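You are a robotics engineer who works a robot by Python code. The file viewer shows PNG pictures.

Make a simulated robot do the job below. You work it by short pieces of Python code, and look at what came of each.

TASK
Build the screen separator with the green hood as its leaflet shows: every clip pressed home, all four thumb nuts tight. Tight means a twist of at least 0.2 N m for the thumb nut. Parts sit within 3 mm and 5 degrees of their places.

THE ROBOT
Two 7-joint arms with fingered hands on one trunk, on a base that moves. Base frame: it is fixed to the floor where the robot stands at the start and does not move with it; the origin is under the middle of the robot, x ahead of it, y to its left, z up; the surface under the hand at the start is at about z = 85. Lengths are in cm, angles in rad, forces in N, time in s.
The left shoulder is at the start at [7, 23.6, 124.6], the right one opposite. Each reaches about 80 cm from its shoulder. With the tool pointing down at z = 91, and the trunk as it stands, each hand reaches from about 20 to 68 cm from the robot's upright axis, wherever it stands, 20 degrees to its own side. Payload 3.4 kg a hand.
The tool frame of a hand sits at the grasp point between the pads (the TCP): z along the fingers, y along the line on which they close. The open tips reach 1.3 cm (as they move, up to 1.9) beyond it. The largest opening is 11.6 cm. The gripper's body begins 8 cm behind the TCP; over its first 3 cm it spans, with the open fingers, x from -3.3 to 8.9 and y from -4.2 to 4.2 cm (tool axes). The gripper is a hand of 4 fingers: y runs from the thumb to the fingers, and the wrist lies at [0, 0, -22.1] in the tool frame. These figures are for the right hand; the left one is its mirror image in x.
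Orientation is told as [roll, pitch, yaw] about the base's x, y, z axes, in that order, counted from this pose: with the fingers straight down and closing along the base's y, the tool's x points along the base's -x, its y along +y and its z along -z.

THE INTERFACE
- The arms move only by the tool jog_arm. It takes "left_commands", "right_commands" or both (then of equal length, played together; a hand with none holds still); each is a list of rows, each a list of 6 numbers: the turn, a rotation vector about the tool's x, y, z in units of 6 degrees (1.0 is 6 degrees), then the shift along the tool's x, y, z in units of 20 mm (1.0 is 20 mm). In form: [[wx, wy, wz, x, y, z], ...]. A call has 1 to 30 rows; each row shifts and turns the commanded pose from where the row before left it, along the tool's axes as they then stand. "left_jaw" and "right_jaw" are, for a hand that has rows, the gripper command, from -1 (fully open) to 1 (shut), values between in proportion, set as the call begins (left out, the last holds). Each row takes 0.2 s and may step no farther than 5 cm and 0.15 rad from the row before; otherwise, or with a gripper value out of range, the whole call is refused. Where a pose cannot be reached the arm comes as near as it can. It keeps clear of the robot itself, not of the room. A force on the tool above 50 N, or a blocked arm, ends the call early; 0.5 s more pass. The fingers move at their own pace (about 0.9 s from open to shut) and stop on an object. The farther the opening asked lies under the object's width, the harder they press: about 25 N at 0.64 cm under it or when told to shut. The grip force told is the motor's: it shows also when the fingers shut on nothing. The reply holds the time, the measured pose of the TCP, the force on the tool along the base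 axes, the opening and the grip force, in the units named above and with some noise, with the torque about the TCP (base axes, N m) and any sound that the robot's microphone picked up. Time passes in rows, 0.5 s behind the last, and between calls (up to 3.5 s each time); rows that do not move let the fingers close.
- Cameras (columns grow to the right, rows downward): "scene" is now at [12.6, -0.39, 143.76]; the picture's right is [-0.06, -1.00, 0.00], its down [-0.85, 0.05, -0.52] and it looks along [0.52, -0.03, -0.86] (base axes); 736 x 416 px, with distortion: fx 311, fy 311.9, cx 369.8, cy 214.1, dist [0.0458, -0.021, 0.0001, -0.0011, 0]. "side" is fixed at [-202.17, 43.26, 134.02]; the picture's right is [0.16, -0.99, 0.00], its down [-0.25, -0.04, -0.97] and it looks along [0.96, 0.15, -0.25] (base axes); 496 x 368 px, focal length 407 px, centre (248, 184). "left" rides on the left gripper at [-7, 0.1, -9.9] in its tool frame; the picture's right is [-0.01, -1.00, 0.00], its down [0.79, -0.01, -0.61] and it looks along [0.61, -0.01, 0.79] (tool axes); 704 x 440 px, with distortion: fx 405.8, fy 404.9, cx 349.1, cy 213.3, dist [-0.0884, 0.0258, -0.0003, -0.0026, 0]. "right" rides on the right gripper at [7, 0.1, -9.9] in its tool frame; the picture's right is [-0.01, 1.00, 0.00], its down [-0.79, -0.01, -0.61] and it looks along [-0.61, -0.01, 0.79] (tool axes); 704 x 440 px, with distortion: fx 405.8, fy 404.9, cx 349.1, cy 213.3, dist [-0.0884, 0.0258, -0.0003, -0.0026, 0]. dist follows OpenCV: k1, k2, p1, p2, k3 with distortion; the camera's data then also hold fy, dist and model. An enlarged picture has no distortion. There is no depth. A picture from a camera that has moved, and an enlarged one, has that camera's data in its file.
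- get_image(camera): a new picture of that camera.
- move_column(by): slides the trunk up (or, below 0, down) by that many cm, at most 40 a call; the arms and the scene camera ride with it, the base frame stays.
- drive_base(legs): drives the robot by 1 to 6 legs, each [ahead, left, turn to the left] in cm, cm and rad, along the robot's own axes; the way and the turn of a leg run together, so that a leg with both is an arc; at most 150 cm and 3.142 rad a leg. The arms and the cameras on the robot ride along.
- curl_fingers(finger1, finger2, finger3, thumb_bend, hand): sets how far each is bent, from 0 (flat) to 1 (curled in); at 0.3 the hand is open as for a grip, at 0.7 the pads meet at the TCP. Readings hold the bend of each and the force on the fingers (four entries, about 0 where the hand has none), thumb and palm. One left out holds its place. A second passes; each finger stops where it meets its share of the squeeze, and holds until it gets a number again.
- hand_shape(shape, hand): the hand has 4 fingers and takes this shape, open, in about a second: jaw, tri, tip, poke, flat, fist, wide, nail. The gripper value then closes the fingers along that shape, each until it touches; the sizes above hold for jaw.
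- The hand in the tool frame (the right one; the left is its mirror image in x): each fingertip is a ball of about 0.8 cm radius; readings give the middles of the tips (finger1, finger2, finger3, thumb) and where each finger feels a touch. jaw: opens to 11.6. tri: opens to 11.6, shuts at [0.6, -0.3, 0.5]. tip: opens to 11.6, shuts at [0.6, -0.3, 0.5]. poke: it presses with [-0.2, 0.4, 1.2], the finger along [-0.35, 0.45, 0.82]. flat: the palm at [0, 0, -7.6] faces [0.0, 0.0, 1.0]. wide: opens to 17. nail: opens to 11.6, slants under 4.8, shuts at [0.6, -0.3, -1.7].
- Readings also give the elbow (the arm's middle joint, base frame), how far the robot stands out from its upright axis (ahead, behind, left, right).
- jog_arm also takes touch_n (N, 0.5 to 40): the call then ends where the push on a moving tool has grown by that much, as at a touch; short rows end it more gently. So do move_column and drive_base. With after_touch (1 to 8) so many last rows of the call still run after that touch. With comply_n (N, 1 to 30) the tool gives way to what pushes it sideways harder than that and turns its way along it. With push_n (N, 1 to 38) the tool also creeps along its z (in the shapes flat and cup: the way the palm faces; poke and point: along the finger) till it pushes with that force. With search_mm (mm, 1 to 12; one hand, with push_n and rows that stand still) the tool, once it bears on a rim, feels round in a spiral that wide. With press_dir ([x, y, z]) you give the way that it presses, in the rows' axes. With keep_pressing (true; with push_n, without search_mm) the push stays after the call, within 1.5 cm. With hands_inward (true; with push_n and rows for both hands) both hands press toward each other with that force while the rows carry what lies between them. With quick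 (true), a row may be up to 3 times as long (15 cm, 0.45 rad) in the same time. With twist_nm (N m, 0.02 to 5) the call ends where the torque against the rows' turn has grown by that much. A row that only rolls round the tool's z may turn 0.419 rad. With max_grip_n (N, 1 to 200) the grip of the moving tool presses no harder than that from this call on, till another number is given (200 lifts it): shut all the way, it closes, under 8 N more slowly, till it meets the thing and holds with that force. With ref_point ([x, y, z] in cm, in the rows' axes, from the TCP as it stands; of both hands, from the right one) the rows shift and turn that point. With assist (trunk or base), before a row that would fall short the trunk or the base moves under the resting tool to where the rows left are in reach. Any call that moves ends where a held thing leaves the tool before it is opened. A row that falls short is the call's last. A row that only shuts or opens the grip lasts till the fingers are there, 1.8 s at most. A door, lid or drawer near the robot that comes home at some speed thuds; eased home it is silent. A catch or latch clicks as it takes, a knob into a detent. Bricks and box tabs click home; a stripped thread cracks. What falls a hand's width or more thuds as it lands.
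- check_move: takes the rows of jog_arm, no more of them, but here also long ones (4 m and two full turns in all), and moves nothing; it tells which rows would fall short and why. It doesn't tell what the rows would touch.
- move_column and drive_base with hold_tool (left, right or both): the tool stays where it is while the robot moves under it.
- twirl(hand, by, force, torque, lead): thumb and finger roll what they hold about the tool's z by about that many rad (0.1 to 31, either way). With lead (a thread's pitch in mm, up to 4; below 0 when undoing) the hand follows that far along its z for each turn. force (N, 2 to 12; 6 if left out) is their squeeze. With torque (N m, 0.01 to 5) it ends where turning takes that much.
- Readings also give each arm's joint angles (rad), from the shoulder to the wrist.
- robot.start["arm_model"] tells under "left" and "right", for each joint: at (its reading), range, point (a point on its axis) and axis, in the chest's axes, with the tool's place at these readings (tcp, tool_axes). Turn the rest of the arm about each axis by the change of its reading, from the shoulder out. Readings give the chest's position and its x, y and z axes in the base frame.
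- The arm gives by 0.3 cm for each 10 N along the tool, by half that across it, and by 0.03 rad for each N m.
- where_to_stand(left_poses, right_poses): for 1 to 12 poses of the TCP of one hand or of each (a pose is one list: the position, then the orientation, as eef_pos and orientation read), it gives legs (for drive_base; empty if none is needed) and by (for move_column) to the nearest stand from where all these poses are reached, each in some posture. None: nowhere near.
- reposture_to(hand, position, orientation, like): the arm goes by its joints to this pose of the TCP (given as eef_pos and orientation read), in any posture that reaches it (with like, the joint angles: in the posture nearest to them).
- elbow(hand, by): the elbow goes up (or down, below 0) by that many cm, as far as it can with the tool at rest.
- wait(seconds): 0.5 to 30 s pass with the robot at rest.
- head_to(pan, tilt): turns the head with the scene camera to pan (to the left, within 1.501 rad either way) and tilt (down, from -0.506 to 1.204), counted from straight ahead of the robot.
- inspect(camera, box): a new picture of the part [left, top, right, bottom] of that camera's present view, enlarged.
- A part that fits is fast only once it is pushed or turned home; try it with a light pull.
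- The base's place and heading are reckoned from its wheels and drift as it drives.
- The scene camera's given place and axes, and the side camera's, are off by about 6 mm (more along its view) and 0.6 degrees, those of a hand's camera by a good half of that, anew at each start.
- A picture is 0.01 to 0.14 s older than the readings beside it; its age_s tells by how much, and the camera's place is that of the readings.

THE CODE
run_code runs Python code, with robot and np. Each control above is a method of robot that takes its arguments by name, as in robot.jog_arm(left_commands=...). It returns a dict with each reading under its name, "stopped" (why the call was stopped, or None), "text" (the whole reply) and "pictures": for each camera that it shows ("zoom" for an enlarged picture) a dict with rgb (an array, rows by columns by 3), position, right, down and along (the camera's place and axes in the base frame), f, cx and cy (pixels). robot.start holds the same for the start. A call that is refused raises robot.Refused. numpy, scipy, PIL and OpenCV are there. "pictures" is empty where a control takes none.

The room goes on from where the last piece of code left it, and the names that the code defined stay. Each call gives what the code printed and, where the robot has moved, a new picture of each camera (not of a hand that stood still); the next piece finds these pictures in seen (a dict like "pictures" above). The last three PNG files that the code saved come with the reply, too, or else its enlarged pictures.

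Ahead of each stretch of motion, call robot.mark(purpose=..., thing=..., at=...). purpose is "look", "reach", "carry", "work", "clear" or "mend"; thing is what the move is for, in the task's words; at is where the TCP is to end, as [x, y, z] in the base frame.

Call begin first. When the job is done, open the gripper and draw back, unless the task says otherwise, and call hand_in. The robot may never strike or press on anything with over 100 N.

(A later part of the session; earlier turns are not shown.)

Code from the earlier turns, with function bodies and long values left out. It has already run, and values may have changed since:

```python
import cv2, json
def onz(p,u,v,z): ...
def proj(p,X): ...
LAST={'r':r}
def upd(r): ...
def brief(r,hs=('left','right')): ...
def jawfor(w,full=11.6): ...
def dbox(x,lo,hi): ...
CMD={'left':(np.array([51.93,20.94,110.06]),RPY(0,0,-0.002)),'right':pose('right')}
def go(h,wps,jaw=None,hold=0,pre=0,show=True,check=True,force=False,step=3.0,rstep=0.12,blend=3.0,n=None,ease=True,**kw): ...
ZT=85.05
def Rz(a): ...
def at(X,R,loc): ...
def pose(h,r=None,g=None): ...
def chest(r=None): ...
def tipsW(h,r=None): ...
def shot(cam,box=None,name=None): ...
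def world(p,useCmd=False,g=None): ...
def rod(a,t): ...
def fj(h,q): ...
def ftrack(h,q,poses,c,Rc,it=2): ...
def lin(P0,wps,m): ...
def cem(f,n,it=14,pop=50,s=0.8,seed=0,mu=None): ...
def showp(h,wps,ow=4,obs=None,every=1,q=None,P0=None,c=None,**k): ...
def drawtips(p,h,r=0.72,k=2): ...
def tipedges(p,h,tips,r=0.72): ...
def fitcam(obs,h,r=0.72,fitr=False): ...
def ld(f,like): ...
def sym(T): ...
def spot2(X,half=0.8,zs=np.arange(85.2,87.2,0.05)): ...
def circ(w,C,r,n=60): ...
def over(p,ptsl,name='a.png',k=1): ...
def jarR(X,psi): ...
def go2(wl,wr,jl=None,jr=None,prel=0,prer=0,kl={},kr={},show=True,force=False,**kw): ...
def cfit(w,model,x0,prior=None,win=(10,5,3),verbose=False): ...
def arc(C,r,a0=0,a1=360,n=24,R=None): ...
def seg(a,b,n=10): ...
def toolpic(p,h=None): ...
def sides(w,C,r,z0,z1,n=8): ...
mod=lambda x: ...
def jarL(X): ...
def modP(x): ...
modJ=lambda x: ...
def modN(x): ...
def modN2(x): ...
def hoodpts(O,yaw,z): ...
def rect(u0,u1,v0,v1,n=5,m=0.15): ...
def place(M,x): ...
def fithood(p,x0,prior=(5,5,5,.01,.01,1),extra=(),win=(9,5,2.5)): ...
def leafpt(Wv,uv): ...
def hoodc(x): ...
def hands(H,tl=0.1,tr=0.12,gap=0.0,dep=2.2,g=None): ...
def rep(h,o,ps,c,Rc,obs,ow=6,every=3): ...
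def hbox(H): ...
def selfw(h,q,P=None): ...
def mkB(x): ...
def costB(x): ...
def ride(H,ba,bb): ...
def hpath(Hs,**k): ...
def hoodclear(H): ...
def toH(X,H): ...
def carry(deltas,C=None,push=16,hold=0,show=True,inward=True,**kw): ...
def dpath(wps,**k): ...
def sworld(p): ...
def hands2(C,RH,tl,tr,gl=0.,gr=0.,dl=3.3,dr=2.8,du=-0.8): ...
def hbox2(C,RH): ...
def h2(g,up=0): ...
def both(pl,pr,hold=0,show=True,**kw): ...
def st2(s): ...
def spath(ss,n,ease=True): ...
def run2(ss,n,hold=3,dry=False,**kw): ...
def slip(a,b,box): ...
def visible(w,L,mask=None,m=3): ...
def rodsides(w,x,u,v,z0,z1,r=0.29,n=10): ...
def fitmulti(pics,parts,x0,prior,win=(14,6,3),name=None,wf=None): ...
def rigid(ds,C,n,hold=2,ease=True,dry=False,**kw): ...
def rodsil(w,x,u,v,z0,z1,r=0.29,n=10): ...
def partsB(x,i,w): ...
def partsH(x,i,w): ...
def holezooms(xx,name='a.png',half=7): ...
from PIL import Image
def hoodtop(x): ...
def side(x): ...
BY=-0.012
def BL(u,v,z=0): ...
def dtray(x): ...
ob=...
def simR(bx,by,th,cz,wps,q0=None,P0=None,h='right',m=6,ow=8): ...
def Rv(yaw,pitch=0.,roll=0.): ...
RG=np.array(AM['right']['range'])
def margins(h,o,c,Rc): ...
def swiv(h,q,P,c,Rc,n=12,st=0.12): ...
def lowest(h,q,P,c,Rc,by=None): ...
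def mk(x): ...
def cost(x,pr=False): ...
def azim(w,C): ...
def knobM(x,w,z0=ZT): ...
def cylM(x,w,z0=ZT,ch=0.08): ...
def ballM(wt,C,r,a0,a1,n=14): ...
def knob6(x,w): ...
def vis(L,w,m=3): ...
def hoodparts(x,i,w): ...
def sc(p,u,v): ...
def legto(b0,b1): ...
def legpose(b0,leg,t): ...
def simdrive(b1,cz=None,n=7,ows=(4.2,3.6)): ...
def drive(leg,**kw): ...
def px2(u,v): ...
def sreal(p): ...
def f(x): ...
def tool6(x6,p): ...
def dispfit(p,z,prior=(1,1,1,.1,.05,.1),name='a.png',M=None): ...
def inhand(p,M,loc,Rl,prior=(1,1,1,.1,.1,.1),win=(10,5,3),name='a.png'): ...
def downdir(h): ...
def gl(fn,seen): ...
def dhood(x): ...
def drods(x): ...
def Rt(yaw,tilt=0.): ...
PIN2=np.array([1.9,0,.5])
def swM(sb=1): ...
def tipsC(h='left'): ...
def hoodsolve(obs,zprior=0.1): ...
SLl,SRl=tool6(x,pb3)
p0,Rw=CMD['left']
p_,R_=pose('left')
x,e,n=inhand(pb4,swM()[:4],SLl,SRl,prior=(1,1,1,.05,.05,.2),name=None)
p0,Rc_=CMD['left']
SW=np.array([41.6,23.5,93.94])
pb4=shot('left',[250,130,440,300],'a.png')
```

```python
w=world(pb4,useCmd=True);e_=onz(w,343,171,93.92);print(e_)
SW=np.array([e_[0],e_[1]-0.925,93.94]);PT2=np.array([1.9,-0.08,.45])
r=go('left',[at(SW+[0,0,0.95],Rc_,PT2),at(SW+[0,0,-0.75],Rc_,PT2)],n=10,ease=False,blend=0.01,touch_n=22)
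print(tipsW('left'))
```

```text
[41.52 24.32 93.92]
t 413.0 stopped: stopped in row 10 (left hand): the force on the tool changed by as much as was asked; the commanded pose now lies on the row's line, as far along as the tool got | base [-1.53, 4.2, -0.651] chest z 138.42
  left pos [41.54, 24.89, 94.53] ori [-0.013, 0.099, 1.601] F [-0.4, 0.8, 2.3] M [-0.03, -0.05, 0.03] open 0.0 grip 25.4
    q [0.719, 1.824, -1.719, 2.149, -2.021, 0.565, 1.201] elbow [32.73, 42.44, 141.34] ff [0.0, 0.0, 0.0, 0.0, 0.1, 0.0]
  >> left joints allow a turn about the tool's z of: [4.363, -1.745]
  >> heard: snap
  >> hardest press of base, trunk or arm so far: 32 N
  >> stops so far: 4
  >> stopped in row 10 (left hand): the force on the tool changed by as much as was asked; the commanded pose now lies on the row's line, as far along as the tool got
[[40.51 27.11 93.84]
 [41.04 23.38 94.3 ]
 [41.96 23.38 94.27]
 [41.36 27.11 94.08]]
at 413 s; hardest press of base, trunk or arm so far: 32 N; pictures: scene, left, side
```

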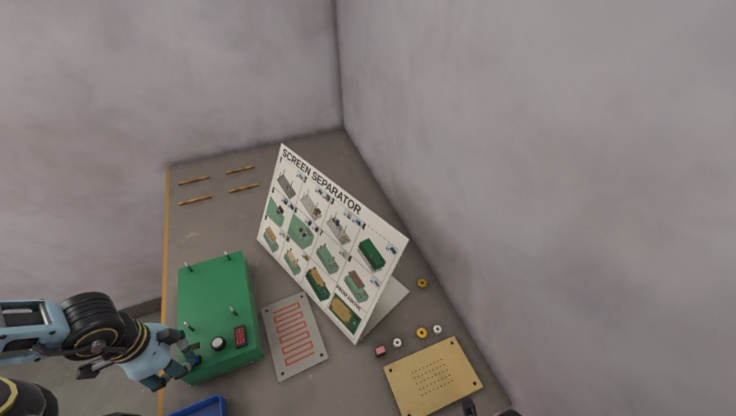

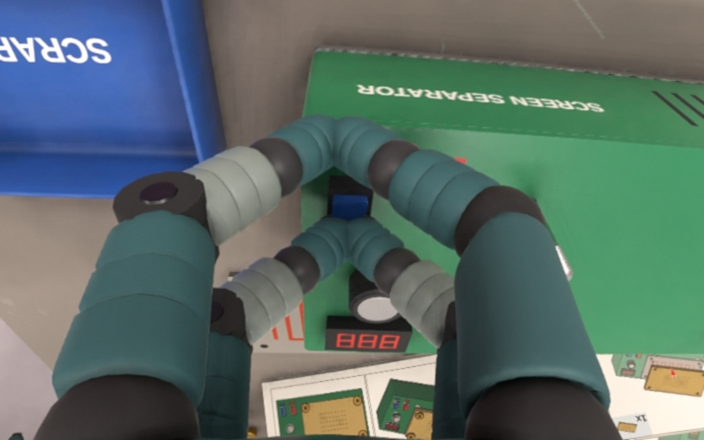

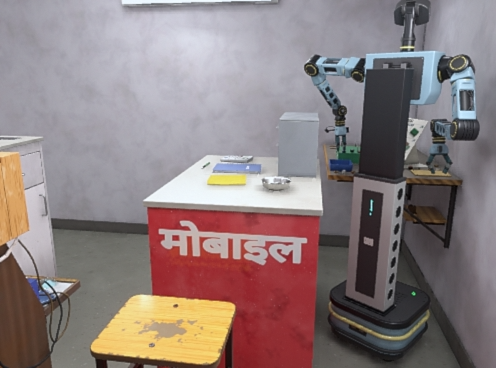

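```python
RS=np.array([30.75,-12.39,ZT]);RR=Rv(-0.03,0.5)
ob['gold']=lambda x:dbox(x,[16.6,-29.7,85],[27.85,-11.65,85.68])
oo={k:ob[k] for k in('hood','rods','knob','tray','leaf','gold')}
Wr=[(CMD['left'][0]+[-0.3,0,2.5],CMD['left'][1]),(np.array([35,10,97.]),Rv(0.7,0.2)),(np.array([30,-6,94.]),Rv(0.05,0.5)),at(RS+[-0.8,0,5.0],RR,PIN2)]
q=showp('left',Wr+[at(RS+[0,0,1.55],RR,PIN2)],ow=3.2,every=2,obs=oo,blend=2);print(selfw('left',q))
HRd=BL(-3.8,4.22)
q=showp('left',[at(RS+[-0.8,0,5.0],RR,PIN2),(np.array([31,-4,95.]),RR),(np.array([38,18,97.5]),RR),at(HRd+[0,0,4.5],RR,PIN2),at(HRd+[0,0,1.2],RR,PIN2)],ow=3.2,every=3,obs=oo,blend=2,q=q,P0=at(RS+[0,0,1.55],RR,PIN2))
```

```text
0 [41.2 25.3 95.8] [ 0.73  1.86 -1.69  2.18 -1.99  0.61  1.18] el [ 31.  43. 142.] self 22.4 hood:2.4tip rods:2.9j2 knob:3.2tip tray:5.7tip leaf:26.5tip gold:37.1tip
2 [39.9 22.1 96.9] [ 0.74  1.82 -1.66  2.3  -2.18  0.74  1.23] el [ 32.  43. 141.] self 18.5 hood:3.7tip rods:4.5j2 knob:2.3tip tray:6.3tip leaf:24.6tip gold:34.4tip
4 [38.3 18.3 96.9] [ 0.73  1.7  -1.64  2.38 -2.37  0.89  1.25] el [ 34.  42. 139.] self 14.2 hood:3.9tip rods:6.8j2 knob:2.4tip tray:6.1tip leaf:21.9tip gold:31.0tip
6 [36.8 14.5 97. ] [ 0.73  1.55 -1.63  2.43 -2.5   1.07  1.21] el [ 36.  40. 136.] self 10.4 hood:4.1tip rods:7.3j2 knob:4.3tip tray:6.3tip leaf:19.4tip gold:26.8tip
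8 [35.3 10.7 97. ] [ 0.74  1.36 -1.64  2.44 -2.59  1.25  1.13] el [ 38.  37. 132.] self 7.3 hood:4.7tip rods:10.0tip knob:7.8tip tray:7.9tip leaf:16.8tip gold:22.7tip
10 [33.7  5.7 96.2] [ 0.75  1.08 -1.67  2.37 -2.69  1.48  1.06] el [ 40.  32. 127.] self 5.7 hood:6.5tip rods:14.3tip knob:11.5tip tray:11.1tip leaf:13.2tip gold:17.5tip
12 [32.   0.5 95.2] [ 0.78  0.79 -1.72  2.24 -2.75  1.65  0.97] el [ 40.  25. 123.] self 6.6 hood:10.3tip rods:18.0tip knob:16.3j2 tray:15.4j2 leaf:9.2tip gold:12.3tip
14 [30.4 -4.8 94.2] [ 0.81  0.53 -1.78  2.06 -2.79  1.74  0.84] el [ 39.  18. 121.] self 7.6 hood:15.2j2 rods:20.1elb knob:20.8elb tray:19.4knu leaf:5.4tip gold:7.8tip
16 [ 30.9 -10.1  92.4] [ 0.83  0.36 -1.78  1.83 -2.75  1.69  0.72] el [ 38.  14. 120.] self 10.0 hood:19.0knu rods:19.9elb knob:20.8elb tray:23.7knu leaf:2.6tip gold:4.8tip
18 [ 31.9 -12.4  88.9] [ 0.82  0.27 -1.79  1.62 -2.75  1.57  0.66] el [ 36.  12. 120.] self 11.1 hood:20.1knu rods:20.0elb knob:20.8elb tray:24.4elb leaf:0.6tip gold:2.4tip
19 [ 32.2 -12.4  87.9] [ 0.81  0.26 -1.8   1.58 -2.76  1.54  0.66] el [ 36.  12. 119.] self 11.1 hood:20.0knu rods:19.9elb knob:20.6elb tray:24.2elb leaf:0.3tip gold:2.2tip
(np.float64(10.687867918230202), np.float64(5.487078442989163), np.float64(30.08246965928887))
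0 [ 31.8 -12.4  89.5] [ 0.82  0.28 -1.78  1.64 -2.75  1.59  0.66] el [ 36.  12. 120.] self 11.0 hood:20.2knu rods:20.1elb knob:20.9elb tray:24.5elb leaf:0.9tip gold:2.7tip
3 [31.1 -6.1 94.1] [ 0.85  0.49 -1.81  2.01 -2.77  1.73  0.72] el [ 39.  17. 121.] self 8.4 hood:16.0j2 rods:20.3elb knob:21.3elb tray:20.4knu leaf:4.0tip gold:7.2tip
6 [33.   2.2 95.7] [ 0.87  0.8  -1.9   2.28 -2.87  1.69  0.74] el [ 41.  25. 124.] self 4.8 hood:8.8tip rods:15.9tip knob:14.4j2 tray:13.8j2 leaf:10.6tip gold:14.1j2
9 [35.6 10.6 96.7] [ 0.91  1.18 -2.03  2.45 -3.03  1.51  0.68] el [ 40.  34. 130.] self 2.9 hood:4.7tip rods:9.9tip knob:6.8tip tray:7.4tip leaf:16.9tip gold:21.5knu
12 [38.9 18.5 97.5] [ 0.93  1.6  -2.1   2.5  -3.16  1.19  0.54] el [ 34.  41. 136.] self 7.7 hood:3.9tip rods:6.9tip knob:4.0tip tray:6.3tip leaf:22.6tip gold:29.2knu
15 [45.6 23.2 97.2] [ 0.98  1.78 -2.02  2.34 -3.02  0.88  0.34] el [ 31.  43. 139.] self 15.7 hood:3.1tip rods:1.8tip knob:1.7tip tray:9.9tip leaf:23.9tip gold:35.1knu
17 [46.1 23.5 94.6] [ 0.97  1.69 -2.06  2.24 -3.08  0.86  0.43] el [ 33.  42. 138.] self 16.9 hood:0.4tip rods:1.1tip knob:0.5j2 tray:9.0j2 leaf:22.8tip gold:34.6knu
at 413 s; hardest press of base, trunk or arm so far: 32 N; pictures: none, as the robot has not moved
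```

```python
c,Rc=chest();q=np.array(LAST['r']['left_joint angles'])
P1=(CMD['left'][0]+[-0.3,0,2.5],CMD['left'][1]);q1_=ftrack('left',q,lin(CMD['left'],[P1],3),c,Rc,3)[-1][0]
RR=Rv(-0.03,0.45)
seq=[(np.array([35,10,97.]),Rv(0.7,0.2)),(np.array([30,-6,94.]),Rv(0.05,0.45)),at(RS+[0,0,1.55],RR,PIN2),(np.array([31,-4,95.]),RR),(np.array([40,18,97.5]),RR),at(HRd+[0,0,1.2],RR,PIN2),(np.array([36,6,97.]),Rv(0,0.2)),(np.array([27,-17,93.]),Rv(0,0.2)),(np.array([29,-25,87.]),Rv(0,0.1,-0.1))]
for by in(-6,-10,-14):
    qq,dz=lowest('left',q1_,P1,c,Rc,by=by);print(by,dz,qq)
    o=ftrack('left',qq,lin(P1,seq,5),c,Rc,3)
    for i in range(len(seq)): oo_=o[5*i:5*i+5];print('   ',i,oo_[-1][0],oo_[-1][1].round(),np.min([selfw('left',x[0]) for x in oo_],0).round(1))
```

```text
-6 -6.067173493129673 [ 1.57  2.04 -2.31  2.21 -2.03  0.92  0.97]
    0 [ 1.54  1.19 -2.47  2.44 -2.56  1.15  1.33] [ 42.  33. 136.] [ 7.4 16.2 33. ]
    1 [ 1.35  0.26 -2.27  2.03 -2.38  1.45  1.2 ] [ 42.   8. 131.] [ 6.5  8.2 36.3]
    2 [ 1.23  0.09 -2.26  1.59 -2.33  1.27  0.97] [ 38.   5. 128.] [10.1  6.  33.9]
    3 [ 1.41  0.32 -2.31  2.12 -2.39  1.43  1.14] [ 43.   9. 132.] [ 8.1  6.7 34.7]
    4 [ 2.07  1.09 -3.28  2.47 -3.03  1.08  0.98] [ 42.  32. 142.] [ 5.1 10.4 38.1]
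    5 [ 2.19  1.1  -3.5   2.23 -3.16  0.78  1.03] [ 41.  33. 143.] [11.4 16.  38.4]
    6 [ 1.84  0.72 -2.73  2.35 -2.39  0.93  0.96] [ 45.  21. 142.] [ 9.1 12.9 38.7]
    7 [ 1.45 -0.01 -2.24  1.63 -1.92  1.07  0.9 ] [ 38.   1. 134.] [10.   6.  34.8]
    8 [ 1.22 -0.13 -2.2   1.09 -1.82  0.87  0.54] [ 34.   0. 128.] [15.5  3.9 31.8]
-10 -10.117531289257272 [ 1.83  2.19 -2.46  2.21 -2.08  1.08  0.87]
    0 [ 1.77  1.02 -2.73  2.44 -2.54  1.05  1.5 ] [ 44.  29. 139.] [ 7.4 15.2 31. ]
    1 [ 1.47  0.15 -2.38  2.03 -2.29  1.34  1.31] [ 41.   5. 134.] [ 6.5  7.5 36.2]
    2 [ 1.32 -0.   -2.39  1.59 -2.23  1.18  1.05] [ 38.   2. 130.] [10.1  5.7 34. ]
    3 [ 1.53  0.2  -2.42  2.12 -2.31  1.32  1.25] [ 42.   6. 135.] [ 8.1  6.3 34.8]
    4 [ 2.    0.78 -3.29  2.47 -3.05  1.05  1.3 ] [ 44.  24. 144.] [ 5.1  9.3 37.7]
    5 [ 2.05  0.86 -3.47  2.23 -3.25  0.79  1.35] [ 44.  27. 144.] [11.4 13.9 39. ]
    6 [ 1.97  0.41 -2.9   2.35 -2.44  0.73  1.27] [ 44.  13. 146.] [ 9.1 10.1 38.1]
    7 [ 1.64 -0.19 -2.44  1.63 -1.71  0.84  0.97] [ 35.  -2. 138.] [10.   4.9 33.5]
    8 [ 1.34 -0.24 -2.42  1.09 -1.59  0.73  0.57] [ 33.  -2. 130.] [15.5  3.8 31.7]
-14 -14.12348426167199 [ 2.02  2.35 -2.52  2.21 -2.15  1.23  0.77]
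    0 [ 2.77  2.06 -3.62  2.44 -2.73  1.47  0.74] [ 30.  40. 124.] [ 7.4 14.4 28.4]
    1 [ 3.31  2.7  -4.3   2.03 -3.25  1.8   0.25] [ 28.  24. 113.] [ 4.8  6.8 22.5]
    2 [ 3.44  2.9  -4.32  1.59 -3.22  1.59  0.18] [ 27.  17. 113.] [ 6.5  3.6 21.2]
    3 [ 3.32  2.61 -4.29  2.12 -3.21  1.8   0.19] [ 29.  25. 114.] [ 5.2  4.6 21.7]
    4 [ 2.98  1.52 -4.08  2.47 -3.02  1.13  0.51] [ 35.  41. 137.] [ 4.6 10.9 27. ]
    5 [ 2.97  1.42 -4.1   2.23 -3.02  0.8   0.53] [ 36.  40. 140.] [11.4 17.7 36.5]
    6 [ 3.19  2.09 -3.96  2.35 -2.66  1.52  0.14] [ 34.  36. 123.] [ 8.9 14.9 32.5]
    7 [ 3.53  3.02 -4.27  1.63 -2.93  1.73  0.17] [ 28.  13. 114.] [ 7.4  1.8 21.6]
    8 [ 3.64  3.23 -4.2   1.09 -2.85  1.34  0.05] [ 26.   7. 115.] [ 8.1 -0.9 21.6]
at 413 s; hardest press of base, trunk or arm so far: 32 N; pictures: none, as the robot has not moved
```

```python
def runseq(q,P,seq,m=5,h='left',cc=None):
    c,Rc=cc or chest();o=ftrack(h,q,lin(P,seq,m),c,Rc,3)
    for i in range(len(seq)):
        z=o[m*i:m*i+m];Q=np.array([x[0] for x in z]);print('   ',i,z[-1][0],z[-1][1].round(),np.min([selfw(h,x[0]) for x in z],0).round(1),'lim',round(min((Q-RG[:,0]).min(),(RG[:,1]-Q).min()),2),'j6',np.abs(Q[:,5]).min().round(2))
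    return o[-1][0]
qa=runseq(q1_,P1,seq[:2])
for by in(-4,-7):
    qq,dz=lowest('left',qa,seq[1],c,Rc,by=by);print(by,dz,qq);runseq(qq,seq[1],seq[2:])
print('upright, yaw -pi at pick / 0 at hole')
Rpi=Rv(-0.03-np.pi,-0.04)
s2=[(np.array([35,10,97.]),Rv(0.3)),(np.array([30,-2,95.]),Rv(-1.3)),(np.array([28,-9,93.]),Rv(-2.6)),at(RS+[0,0,1.55],Rpi,PIN2),(np.array([29,-6,94.]),Rv(-2.4)),(np.array([35,10,97.]),Rv(-1.0)),at(HRd+[0,0,1.2],Rv(0,0.04),PIN2)]
runseq(q1_,P1,s2)
print('upright, yaw +pi at pick and hole')
Rpi=Rv(-0.03+np.pi,-0.04)
s2=[(np.array([35,10,97.]),Rv(2.2)),(np.array([28,-9,93.]),Rv(3.0)),at(RS+[0,0,1.55],Rpi,PIN2),(np.array([29,-6,94.]),Rpi),(np.array([35,10,97.]),Rpi),at(HRd+[0,0,1.2],Rpi,PIN2)]
runseq(q1_,P1,s2);None
```

```text
0 [ 0.73  1.33 -1.63  2.44 -2.6   1.28  1.11] [ 38.  37. 131.] [ 7.4 16.8 35.1] lim 0.07 j6 0.73
    1 [ 0.82  0.5  -1.77  2.03 -2.75  1.72  0.78] [ 39.  17. 121.] [ 6.4  8.6 32.6] lim 0.11 j6 1.43
-4 -4.253261230208821 [ 0.5   0.52 -1.47  2.03 -2.99  1.79  0.53]
    0 [ 0.56  0.3  -1.48  1.59 -2.96  1.57  0.41] [ 33.  15. 116.] [ 7.5  4.9 26.5] lim -0.12 j6 1.57
    1 [ 0.52  0.61 -1.48  2.12 -2.96  1.79  0.47] [ 36.  23. 118.] [ 6.5  5.9 27.2] lim -0.1 j6 1.62
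    2 [ 0.42  1.61 -1.51  2.47 -3.02  1.13  0.48] [ 35.  41. 137.] [ 5.1 11.8 31.9] lim -0.16 j6 1.13
    3 [ 0.42  1.69 -1.51  2.23 -2.99  0.81  0.43] [ 34.  42. 139.] [11.4 17.8 36. ] lim -0.16 j6 0.81
    4 [ 0.56  1.17 -1.36  2.36 -2.55  1.4   0.34] [ 38.  34. 128.] [ 9.1 15.8 35.9] lim -0.02 j6 0.92
    5 [ 0.67  0.2  -1.42  1.63 -2.63  1.64  0.42] [ 34.  11. 117.] [ 8.7  4.1 27.7] lim 0.23 j6 1.52
    6 [ 0.69 -0.02 -1.37  1.09 -2.57  1.27  0.22] [ 30.   6. 118.] [10.1  1.3 25.9] lim 0.24 j6 1.27
-7 -7.038340642811832 [ 0.24  0.46 -1.22  2.03 -3.2   1.8   0.31]
    0 [ 0.34  0.26 -1.24  1.59 -3.16  1.59  0.23] [ 29.  17. 113.] [ 6.6  3.9 22.3] lim -0.33 j6 1.59
    1 [ 0.24  0.55 -1.22  2.12 -3.16  1.8   0.24] [ 31.  25. 115.] [ 5.5  4.9 22.9] lim -0.3 j6 1.64
    2 [-0.04  1.62 -1.06  2.47 -3.02  1.13  0.5 ] [ 35.  41. 137.] [ 4.7 11.2 28.1] lim -0.27 j6 1.13
    3 [-0.05  1.71 -1.07  2.23 -3.01  0.8   0.51] [ 35.  41. 140.] [11.4 17.8 36.4] lim -0.16 j6 0.8
    4 [ 0.15  1.09 -0.93  2.36 -2.63  1.5   0.19] [ 35.  36. 124.] [ 9.1 15.2 33.5] lim -0.02 j6 0.92
    5 [ 0.44  0.14 -1.18  1.63 -2.87  1.72  0.22] [ 29.  13. 114.] [ 7.8  2.2 22.9] lim -0.01 j6 1.63
    6 [ 0.54 -0.07 -1.12  1.09 -2.8   1.33  0.08] [ 27.   7. 116.] [ 8.4 -0.4 22.7] lim 0.0 j6 1.33
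upright, yaw -pi at pick / 0 at hole
    0 [ 0.75  1.37 -1.53  2.36 -2.26  1.18  0.49] [ 38.  37. 133.] [11.6 17.1 35.1] lim 0.15 j6 0.72
    1 [ 0.93  0.84 -1.7   2.15 -2.27  1.34 -0.81] [ 42.  25. 126.] [10.4 12.7 36.3] lim 0.18 j6 1.23
    2 [ 1.11  0.52 -1.88  1.91 -2.15  1.24 -1.98] [ 42.  15. 127.] [11.1  9.9 36.1] lim 0.41 j6 1.24
    3 [ 1.09  0.35 -1.97  1.58 -2.05  1.05 -2.67] [ 41.  11. 125.] [13.4  8.  34.7] lim 0.33 j6 1.05
    4 [ 1.11  0.65 -1.87  2.02 -2.18  1.25 -1.8 ] [ 43.  19. 127.] [12.5  8.7 35.3] lim 0.49 j6 1.08
    5 [ 0.97  1.37 -1.76  2.36 -2.25  1.15 -0.78] [ 39.  37. 133.] [11.  12.5 37.2] lim 0.16 j6 1.15
    6 [ 0.93  1.66 -1.77  2.   -2.    0.79 -0.41] [ 34.  42. 138.] [13.9 17.4 36. ] lim 0.2 j6 0.79
upright, yaw +pi at pick and hole
    0 [ 0.85  1.37 -1.63  2.36 -2.26  1.16  2.4 ] [ 38.  37. 133.] [11.6 17.1 35. ] lim 0.15 j6 0.73
    1 [ 0.77  0.56 -1.52  1.91 -2.34  1.45  3.44] [ 39.  19. 121.] [10.8  9.2 32.8] lim -0.44 j6 1.24
    2 [ 0.72  0.41 -1.5   1.58 -2.33  1.31  3.41] [ 37.  16. 119.] [11.8  7.1 30.5] lim -0.44 j6 1.31
    3 [ 0.74  0.69 -1.47  2.01 -2.29  1.43  3.5 ] [ 40.  22. 122.] [11.5  7.9 31.2] lim -0.5 j6 1.34
    4 [ 0.69  1.38 -1.45  2.33 -2.2   1.17  3.25] [ 38.  37. 132.] [11.  12.3 34.6] lim -0.47 j6 1.17
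    5 [ 0.62  1.68 -1.51  2.07 -1.95  0.78  2.72] [ 34.  42. 139.] [14.2 17.4 36. ] lim -0.15 j6 0.78
at 413 s; hardest press of base, trunk or arm so far: 32 N; pictures: none, as the robot has not moved
```

```python
RR=Rt(-0.03-np.pi,-0.07);print(RR@[1.9,0,0],RR[:,2])
W1=[(CMD['left'][0]+[-0.3,-0.5,2.5],Rv(1.5,0,-0.05)),(np.array([37,16,97.]),Rv(0.5)),(np.array([33,6,96.]),Rv(-0.8))]
W2=[(np.array([29.5,-4,94.]),Rv(-2.0)),at(RS+[-0.3,0,6.0],RR,PIN2)]
q=showp('left',W1,ow=3.2,every=4,obs=oo,blend=1,rstep=0.14,ease=False)
q=showp('left',W2+[at(RS+[0,0,1.55],RR,PIN2)],ow=3.2,every=3,obs=oo,blend=1,rstep=0.14,q=q,P0=W1[-1],ease=False)
```

```text
[ 1.89 -0.06 -0.13] [-0.07  0.   -1.  ]
0 [41.1 24.7 96.7] [ 0.73  1.85 -1.64  2.21 -1.98  0.7   1.08] el [ 31.  43. 142.] self 21.8 hood:3.3tip rods:3.7j2 knob:3.0tip tray:6.6tip leaf:26.3tip gold:37.0tip
4 [38.9 20.  96.9] [ 0.71  1.74 -1.58  2.31 -2.13  0.86  0.79] el [ 33.  42. 140.] self 17.3 hood:3.6tip rods:6.3j2 knob:2.1tip tray:6.2tip leaf:23.0tip gold:32.1tip
8 [36.7 15.3 96.9] [ 0.71  1.58 -1.54  2.36 -2.23  1.02  0.46] el [ 36.  40. 136.] self 13.4 hood:3.7tip rods:7.9tip knob:4.3tip tray:6.5tip leaf:20.4j2 gold:26.8j2
12 [35.1 11.2 96.5] [ 0.73  1.41 -1.54  2.36 -2.28  1.14  0.05] el [ 38.  38. 133.] self 11.3 hood:3.9tip rods:10.1j2 knob:6.3tip tray:7.5tip leaf:17.0j2 gold:22.8j2
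16 [33.4  7.  96.1] [ 0.78  1.23 -1.57  2.32 -2.3   1.24 -0.38] el [ 39.  35. 130.] self 10.1 hood:5.5tip rods:11.2knu knob:10.4j2 tray:9.9tip leaf:14.2tip gold:18.6tip
17 [33.  6. 96.] [ 0.79  1.19 -1.59  2.31 -2.31  1.26 -0.49] el [ 40.  34. 129.] self 10.1 hood:6.7tip rods:12.1knu knob:11.0knu tray:10.7tip leaf:13.6tip gold:17.5tip
0 [32.6  4.9 95.8] [ 0.81  1.14 -1.6   2.29 -2.31  1.27 -0.6 ] el [ 40.  32. 129.] self 10.1 hood:7.3j2 rods:13.1knu knob:11.6knu tray:11.6tip leaf:12.8cam gold:16.3tip
3 [31.4  1.5 95.1] [ 0.86  0.99 -1.65  2.22 -2.3   1.31 -0.93] el [ 41.  29. 127.] self 10.9 hood:9.5j2 rods:15.5knu knob:14.9knu tray:15.0tip leaf:10.1cam gold:13.3tip
6 [30.2 -1.9 94.4] [ 0.92  0.84 -1.7   2.13 -2.28  1.32 -1.27] el [ 42.  25. 126.] self 11.4 hood:13.4j2 rods:19.4knu knob:19.5j2 tray:18.2tip leaf:7.2tip gold:10.9tip
9 [29.4 -5.1 93.7] [ 0.99  0.71 -1.75  2.03 -2.24  1.3  -1.63] el [ 42.  21. 126.] self 12.4 hood:17.2tip rods:23.2blo knob:23.2blo tray:20.3j2 leaf:5.2knu gold:7.9tip
12 [29.1 -8.  92.9] [ 1.04  0.6  -1.8   1.92 -2.16  1.24 -2.04] el [ 42.  18. 126.] self 13.7 hood:18.3knu rods:23.9elb knob:24.3knu tray:22.0knu leaf:3.1knu gold:6.1tip
15 [ 28.7 -10.9  92.1] [ 1.09  0.49 -1.84  1.79 -2.07  1.19 -2.47] el [ 42.  15. 126.] self 15.1 hood:19.5knu rods:24.1elb knob:25.7knu tray:24.5knu leaf:4.3tip gold:5.2tip
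18 [ 28.9 -12.3  87.2] [ 1.03  0.38 -1.88  1.57 -2.06  1.08 -2.73] el [ 40.  12. 124.] self 15.2 hood:20.2knu rods:22.8elb knob:24.6elb tray:25.4knu leaf:2.0blo gold:0.4tip
at 413 s; hardest press of base, trunk or arm so far: 32 N; pictures: none, as the robot has not moved
```

```python
robot.mark(purpose='reach',thing='red switch',at=[float(v) for v in at(RS+[0,0,1.55],RR,PIN2)[0]])
r=go('left',W1,jaw=jawfor(3.3),blend=1,rstep=0.14,ease=False,show=False)
r=go('left',W2,blend=1,rstep=0.14,ease=False,hold=2)
pr3=shot('left',[260,90,440,230],'a.png')
```

```text
t 422.1 stopped: None | base [-1.53, 4.2, -0.649] chest z 138.38
  left pos [28.14, -12.72, 91.58] ori [0.002, -0.071, 3.097] F [-0.1, -0.1, 0.1] M [0.01, -0.01, -0.01] open 3.3 grip 0.0
    q [1.107, 0.435, -1.857, 1.737, -2.033, 1.168, -2.667] elbow [41.98, 12.54, 126.14] ff [0.1, 0.0, 0.0, 0.1, 0.0, 0.1]
  >> left_mean force: [0.02, -0.16, -0.12]
  >> right_mean force: [0.28, -0.04, 0.02]
  >> left joints allow a turn about the tool's z of: [0.349, -6.283]
  >> hardest press of base, trunk or arm so far: 32 N
  >> stops so far: 4
    cmd [ 28.59 -12.33  91.68] meas-cmd [-0.03 -0.19 -0.1 ] [-0.11  0.06  0.18]
at 422 s; hardest press of base, trunk or arm so far: 32 N; pictures: scene, left, side, a.png
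```

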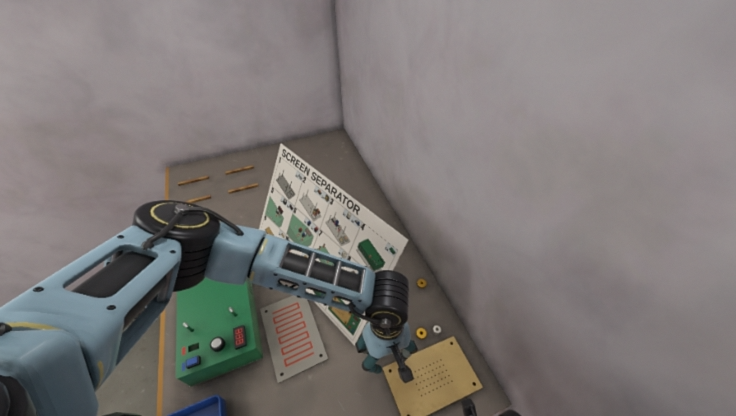

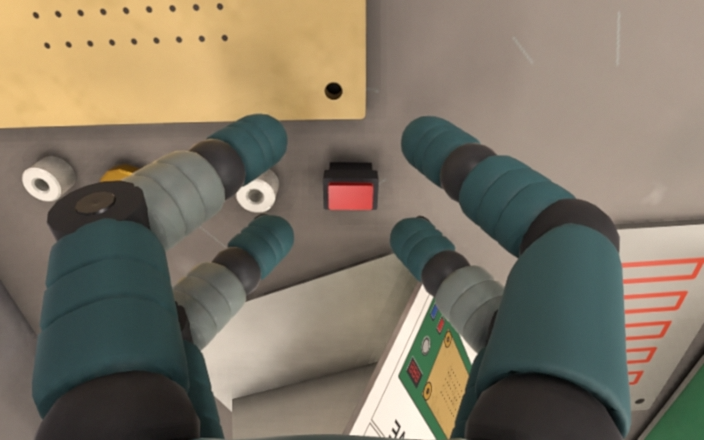

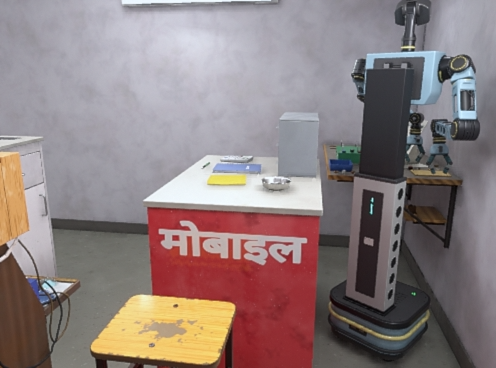

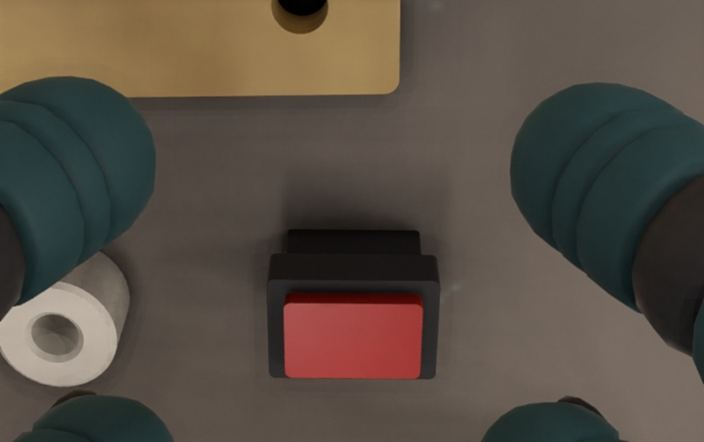

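```python
def swM2(sa=-1):
    return [L+[0,0,2.16] for L in rect(-.59,.59,-.925,.925,n=6,m=0.15)]+[seg([sa*.625,-.8,0],[sa*.625,.8,0],8),seg([-.6,-1.175,1.865],[.6,-1.175,1.865],6),seg([-.6,1.175,1.865],[.6,1.175,1.865],6)]
w=world(pr3,useCmd=True);c0=onz(w,353,341,ZT+2.16);print(c0)
x,e,n=cfit(w,lambda x:place(swM2(),x),[c0[0],c0[1],ZT,0,0,-0.03],prior=np.array([1,1,.05,.005,.005,.2]),win=(8,5,3));print(x,e,n);xr=x
over(pr3,[proj(w,L) for L in place(swM2(),x)],'a.png')
print('gold corner',onz(w,400,94,85.68))
pz=shot('scene',[170,325,250,385],'b.png')
```

```text
[ 31.12 -12.14  87.21]
[ 30.98 -12.14  85.29  -0.    -0.    -0.03] 0.1 44
gold corner [ 28.16 -11.45  85.68]
at 422 s; hardest press of base, trunk or arm so far: 32 N; pictures: a.png, b.png
```

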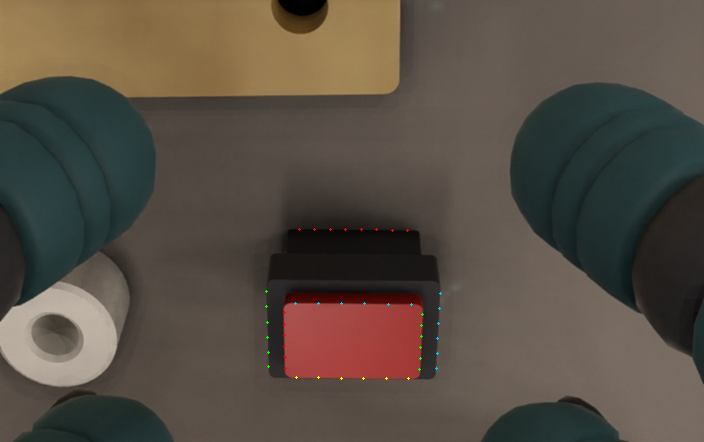

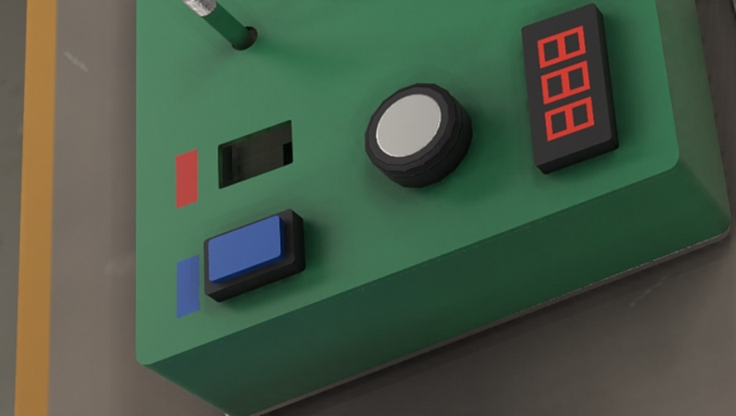

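```python
RS=np.array([31.0,-12.16,ZT+0.15])
r=go('left',[at(RS+[0,0,3.2],RR,PIN2),at(RS+[0,0,1.62],RR,PIN2)],n=6,blend=0.8,hold=1)
pr4=shot('left',[260,160,440,300]);w=world(pr4,useCmd=True)
x,e,n=cfit(w,lambda x:place(swM2(),x),xr,prior=np.array([1,1,1,.005,.005,.2]),win=(16,6,3));print(x,e,n)
over(pr4,[proj(w,L) for L in place(swM2(),x)],'a.png');print((tipsC()-x[:3])@Rz(x[5]))
```

```text
t 423.9 stopped: None | base [-1.53, 4.2, -0.649] chest z 138.38
  left pos [28.69, -12.32, 87.4] ori [0.002, -0.071, 3.097] F [0.5, -0.3, -0.2] M [-0.01, 0.0, -0.02] open 3.3 grip 0.0
    q [1.04, 0.405, -1.892, 1.609, -2.066, 1.082, -2.716] elbow [40.78, 12.35, 124.11] ff [0.0, 0.0, 0.0, 0.0, 0.0, 0.0]
  >> left joints allow a turn about the tool's z of: [0.349, -6.283]
  >> hardest press of base, trunk or arm so far: 32 N
  >> stops so far: 4
    cmd [ 29.14 -12.1   87.45] meas-cmd [-0.04 -0.01 -0.05] [-0.11  0.06  0.18]
[ 30.94 -12.17  85.15  -0.01  -0.    -0.04] 0.23 37
[[-3.61 -2.47  1.95]
 [ 0.11 -2.44  1.63]
 [ 0.08  2.38  1.66]
 [-3.83  2.43  1.87]]
at 424 s; hardest press of base, trunk or arm so far: 32 N; pictures: scene, left, side, a.png
```

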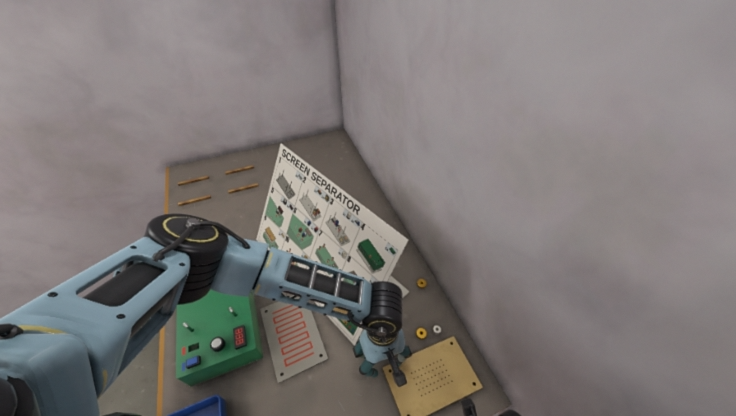

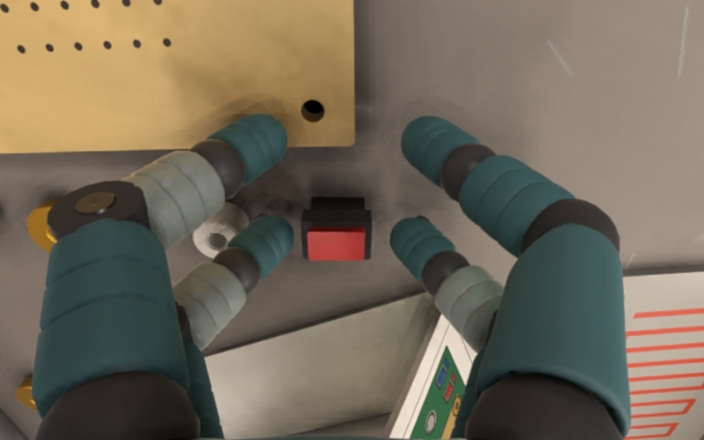

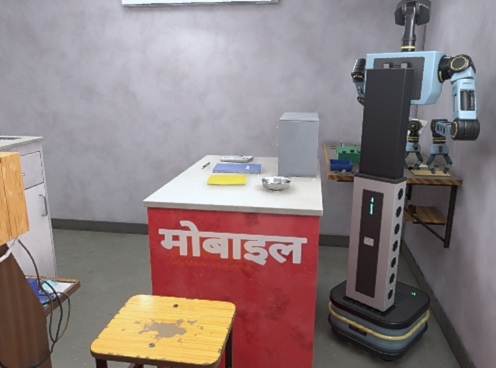

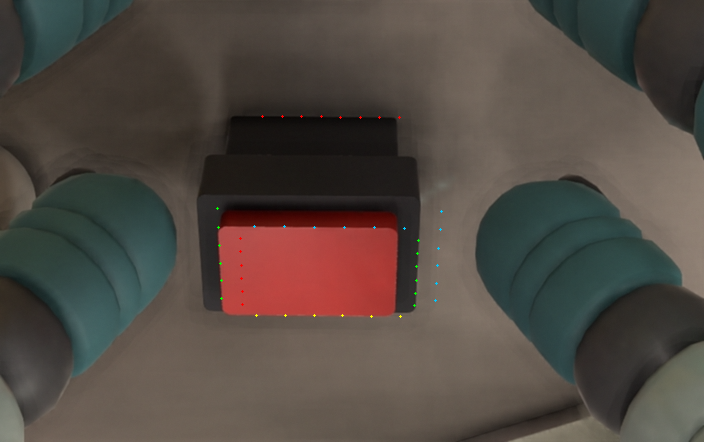

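```python
r=upd(robot.curl_fingers(finger2=0.72,finger3=0.72,hand='left'));brief(r,('left',));print(r['left_bend'],r['left_fingertips'])
pr4=shot('left',[260,160,440,300]);w=world(pr4,useCmd=True)
def colorc(p,w,z,ch):
    a=np.asarray(p['rgb']).astype(float);o=[k for k in range(3) if k!=ch];m=(a[...,ch]>1.6*a[...,o[0]])&(a[...,ch]>1.6*a[...,o[1]])&(a[...,ch]>60)
    n,lab,st,cen=cv2.connectedComponentsWithStats(m.astype(np.uint8));k=1+np.argmax(st[1:,4]);return onz(w,*cen[k],z)
c0=colorc(pr4,w,ZT+2.25,0);x[1]=c0[1]
x,e,n=cfit(w,lambda x:place(swM2()[:5],x),x,prior=np.array([1,1,1,.05,.05,.2]),win=(10,5,3));print(x,e,n)
over(pr4,[proj(w,L) for L in place(swM2(),x)],'a.png');SLl,SRl=tool6(x,pr4);print(SLl)
HRd=np.array([41.62,23.45,92.02])+Rz(BY)@[3.2,0,0];Rw=Rz(BY+np.pi)@SRl.T;print(Rw[:,2],Rw[:,0])
Wc=[at(RS+[-0.4,0,4.5],RR,SLl),(np.array([30,-3,95.]),Rv(-2.2)),(np.array([37,13,98.]),Rv(-1.0)),at(HRd+[-1.2,-0.5,5.3],Rv(-0.1,0.07),SLl),at(HRd+[0,0,1.8],Rw,SLl)]
q=showp('left',Wc,ow=3.2,every=3,obs=oo,blend=1.2,rstep=0.145,ease=False,step=3.2)
```

```text
t 424.8 stopped: None | base [-1.53, 4.2, -0.649] chest z 138.38
  left pos [28.72, -12.22, 87.49] ori [0.002, -0.071, 3.097] F [0.7, 0.1, 1.3] M [0.0, -0.06, 0.01] open 3.36 grip 5.1
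    q [1.042, 0.407, -1.892, 1.611, -2.068, 1.082, -2.716] elbow [40.96, 12.16, 124.27] ff [0.1, 5.2, 5.5, 0.1, 0.0, 0.0]
  >> left_mean force: [0.07, -0.27, 0.28]
  >> left_touch: [-, [1.83, 1.21, 0.6], [1.88, -1.2, 0.61], -]
  >> right_mean force: [0.16, 0.23, 0.07]
  >> hardest press of base, trunk or arm so far: 32 N
  >> stops so far: 4
[0.59, 0.63, 0.63, 0.59] [[-1.8, 2.45, 0.48], [1.89, 1.83, 0.62], [1.88, -1.79, 0.54], [-1.97, -2.46, 0.57]]
[ 30.89 -12.16  85.19  -0.    -0.    -0.04] 0.23 32
[1.91 0.   2.13]
[ 0.07 -0.01 -1.  ] [-1.    0.01 -0.07]
0 [ 28.9 -12.1  90.6] [ 1.09  0.44 -1.87  1.71 -2.04  1.14 -2.69] el [ 42.  13. 126.] self 15.5 hood:20.1knu rods:24.0elb knob:26.1elb tray:25.6knu leaf:3.5blo gold:3.8tip
3 [29.3 -8.6 93.1] [ 1.09  0.59 -1.84  1.91 -2.12  1.21 -2.28] el [ 43.  17. 127.] self 14.2 hood:18.0knu rods:24.6elb knob:23.9knu tray:22.6knu leaf:3.2knu gold:6.3tip
6 [29.8 -4.6 94.5] [ 1.05  0.75 -1.8   2.08 -2.21  1.27 -1.84] el [ 43.  21. 127.] self 12.4 hood:16.1tip rods:22.8blo knob:22.2j2 tray:19.7knu leaf:5.9knu gold:8.7tip
9 [31.5  0.5 95.6] [ 1.    0.96 -1.76  2.22 -2.26  1.28 -1.48] el [ 42.  27. 128.] self 11.2 hood:11.3tip rods:17.7knu knob:17.4tip tray:15.9tip leaf:9.1tip gold:13.6tip
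12 [34.   6.2 96.7] [ 0.95  1.23 -1.72  2.32 -2.26  1.21 -1.21] el [ 40.  33. 131.] self 10.7 hood:5.7tip rods:11.4knu knob:10.7j2 tray:11.9tip leaf:13.8tip gold:18.6tip
15 [36.5 12.  97.8] [ 0.93  1.48 -1.7   2.37 -2.21  1.11 -0.97] el [ 37.  38. 135.] self 12.6 hood:4.6tip rods:7.9j2 knob:5.7tip tray:8.6tip leaf:18.0cam gold:24.2tip
18 [40.3 16.8 98.6] [ 0.94  1.68 -1.69  2.33 -2.13  1.   -0.76] el [ 34.  41. 138.] self 16.6 hood:5.3tip rods:5.2tip knob:3.8tip tray:8.6tip leaf:20.9tip gold:29.9j2
21 [44.3 21.5 99.4] [ 0.96  1.8  -1.69  2.24 -2.02  0.92 -0.55] el [ 32.  43. 140.] self 21.3 hood:6.0tip rods:2.6tip knob:4.4tip tray:10.5tip leaf:23.5tip gold:35.3knu
23 [46.6 23.4 96.1] [ 0.95  1.74 -1.75  2.09 -2.02  0.81 -0.4 ] el [ 33.  42. 139.] self 24.1 hood:2.7tip rods:1.0tip knob:1.6tip tray:10.2tip leaf:22.9j2 gold:36.4knu
at 425 s; hardest press of base, trunk or arm so far: 32 N; pictures: scene, side, a.png
```

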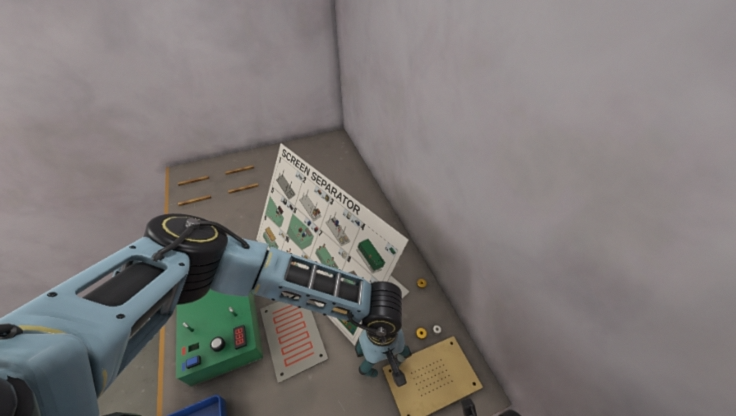

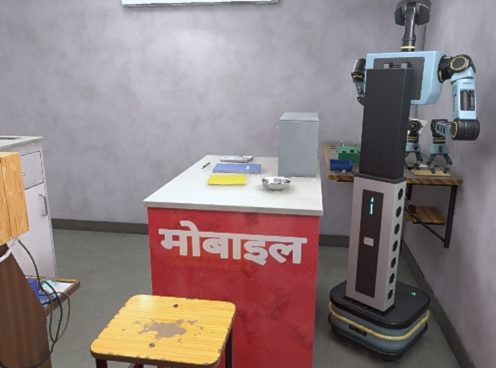

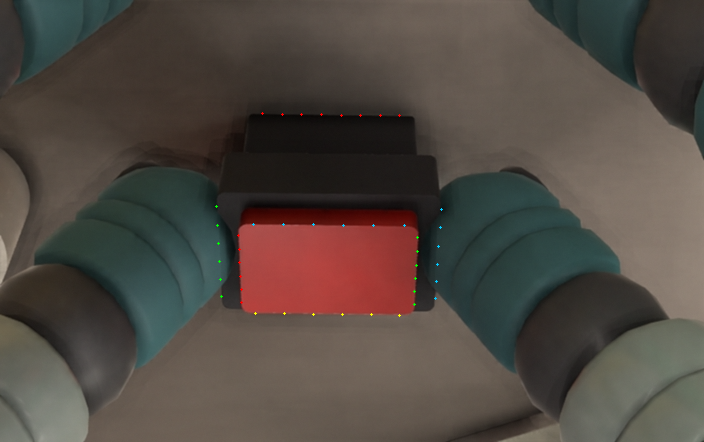

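```python
robot.mark(purpose='carry',thing='red switch',at=[float(v) for v in at(HRd,Rw,SLl)[0]])
r=go('left',Wc,blend=1.2,rstep=0.145,ease=False,step=3.2,hold=2)
pr5=shot('left',[255,140,435,300],'a.png');x,e,n=inhand(pr5,swM2()[:5],SLl,SRl,prior=(1,1,1,.05,.05,.2),name='b.png');print(x,e,n,tool6(x,pr5)[0])
```

```text
t 430.7 stopped: None | base [-1.53, 4.2, -0.649] chest z 138.6
  left pos [46.67, 22.98, 95.87] ori [0.003, -0.074, -0.027] F [0.3, -0.6, 0.0] M [0.01, -0.01, 0.02] open 3.36 grip 5.1
    q [0.962, 1.735, -1.77, 2.096, -2.046, 0.815, -0.384] elbow [33.55, 42.0, 138.97] ff [0.0, 5.2, 5.3, 0.1, 0.0, 0.0]
  >> left_mean force: [0.13, -0.18, -0.82]
  >> left_touch: [-, [1.98, 1.17, 0.53], [1.91, -1.18, 0.63], -]
  >> right_mean force: [-0.28, 0.05, 0.05]
  >> left joints allow a turn about the tool's z of: [2.618, -3.316]
  >> hardest press of base, trunk or arm so far: 32 N
  >> stops so far: 4
    cmd [46.56 23.41 96.09] meas-cmd [-0.11  0.09 -0.22] [ 0.44  0.   -0.18]
[44.84 23.43 93.78  0.    0.01  3.13] 0.25 32 [1.89 0.02 2.18]
at 431 s; hardest press of base, trunk or arm so far: 32 N; pictures: scene, left, side, a.png, b.png
```

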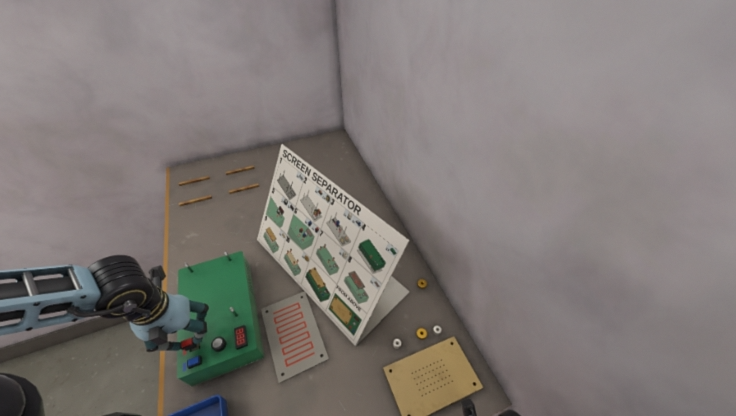

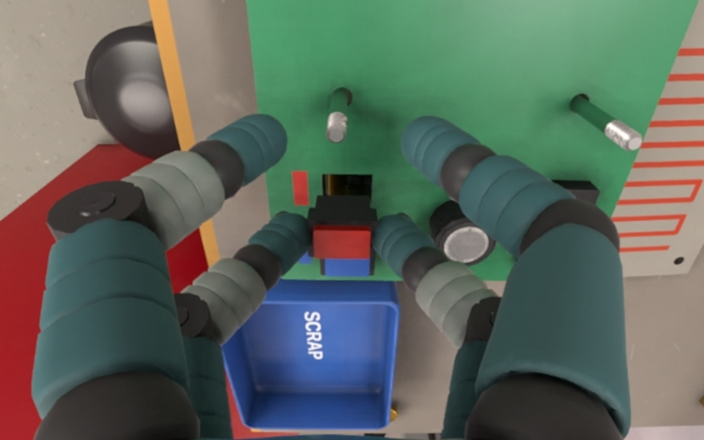

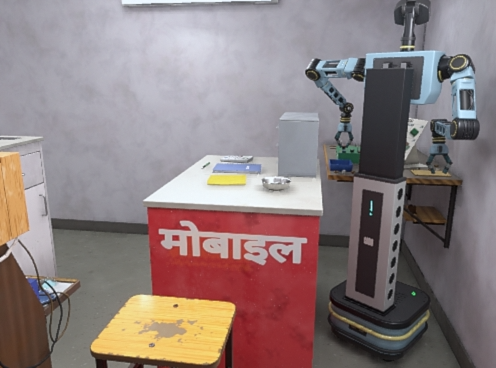

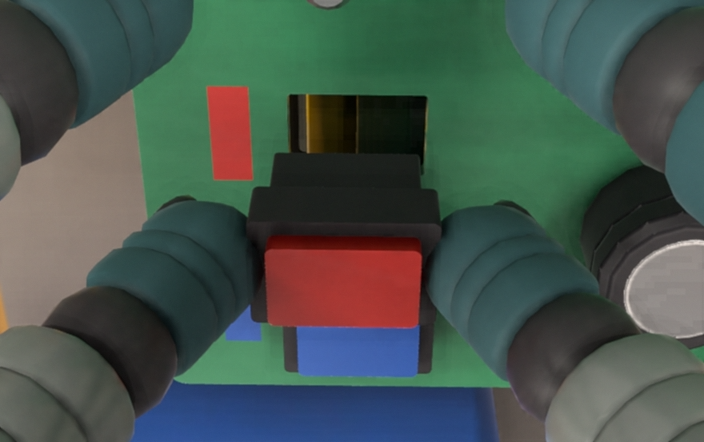

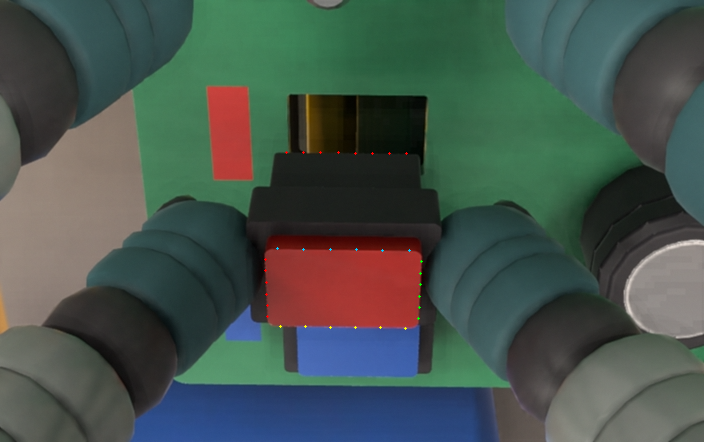

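```python
pf=shot('left')
xh,res=hoodsolve([(pr5,(-3.12,5.245,0),(287,94)),(pr5,(-3.12,3.19,0),(429,96)),(pr5,(-8.8,None,0),(200,384)),(pr5,(-8.8,None,0),(500,388)),(pr5,(None,7.5,0),(134,97)),(pr5,(None,7.5,0),(147,212)),(pf,(None,-7.5,0),(697,2)),(pf,(None,-7.5,0),(622,197)),(pf,(None,7.5,0),(246.5,2))],zprior=0.2);print(xh,res)
HRm=xh[:3]+Rz(xh[3])@[-3.795,4.22,0];print(HRm,x)
SLl,SRl=tool6(x,pr5);Rw=Rz(xh[3]+np.pi)@SRl.T
r=go('left',[at(HRm+[0,0,0.35],Rw,SLl)],n=4,hold=1,show=False);print(pose('left')[0]-CMD['left'][0])
pr6=shot('left',[280,160,410,240],'a.png');Image.fromarray(np.clip(pr6['rgb']*1.6,0,255).astype(np.uint8)).save('a.png');pr7=shot('left',[240,255,460,320],'b.png')
```

```text
[48.63 19.03 92.18 -0.  ] [ 0.    0.02 -0.02  0.01  0.04 -0.02 -0.    0.01  0.05 -0.06 -0.02]
[44.83 23.26 92.18] [44.84 23.43 93.78  0.    0.01  3.13]
[ 0.1   0.02 -0.02]
at 433 s; hardest press of base, trunk or arm so far: 32 N; pictures: scene, left, side, a.png, b.png
```

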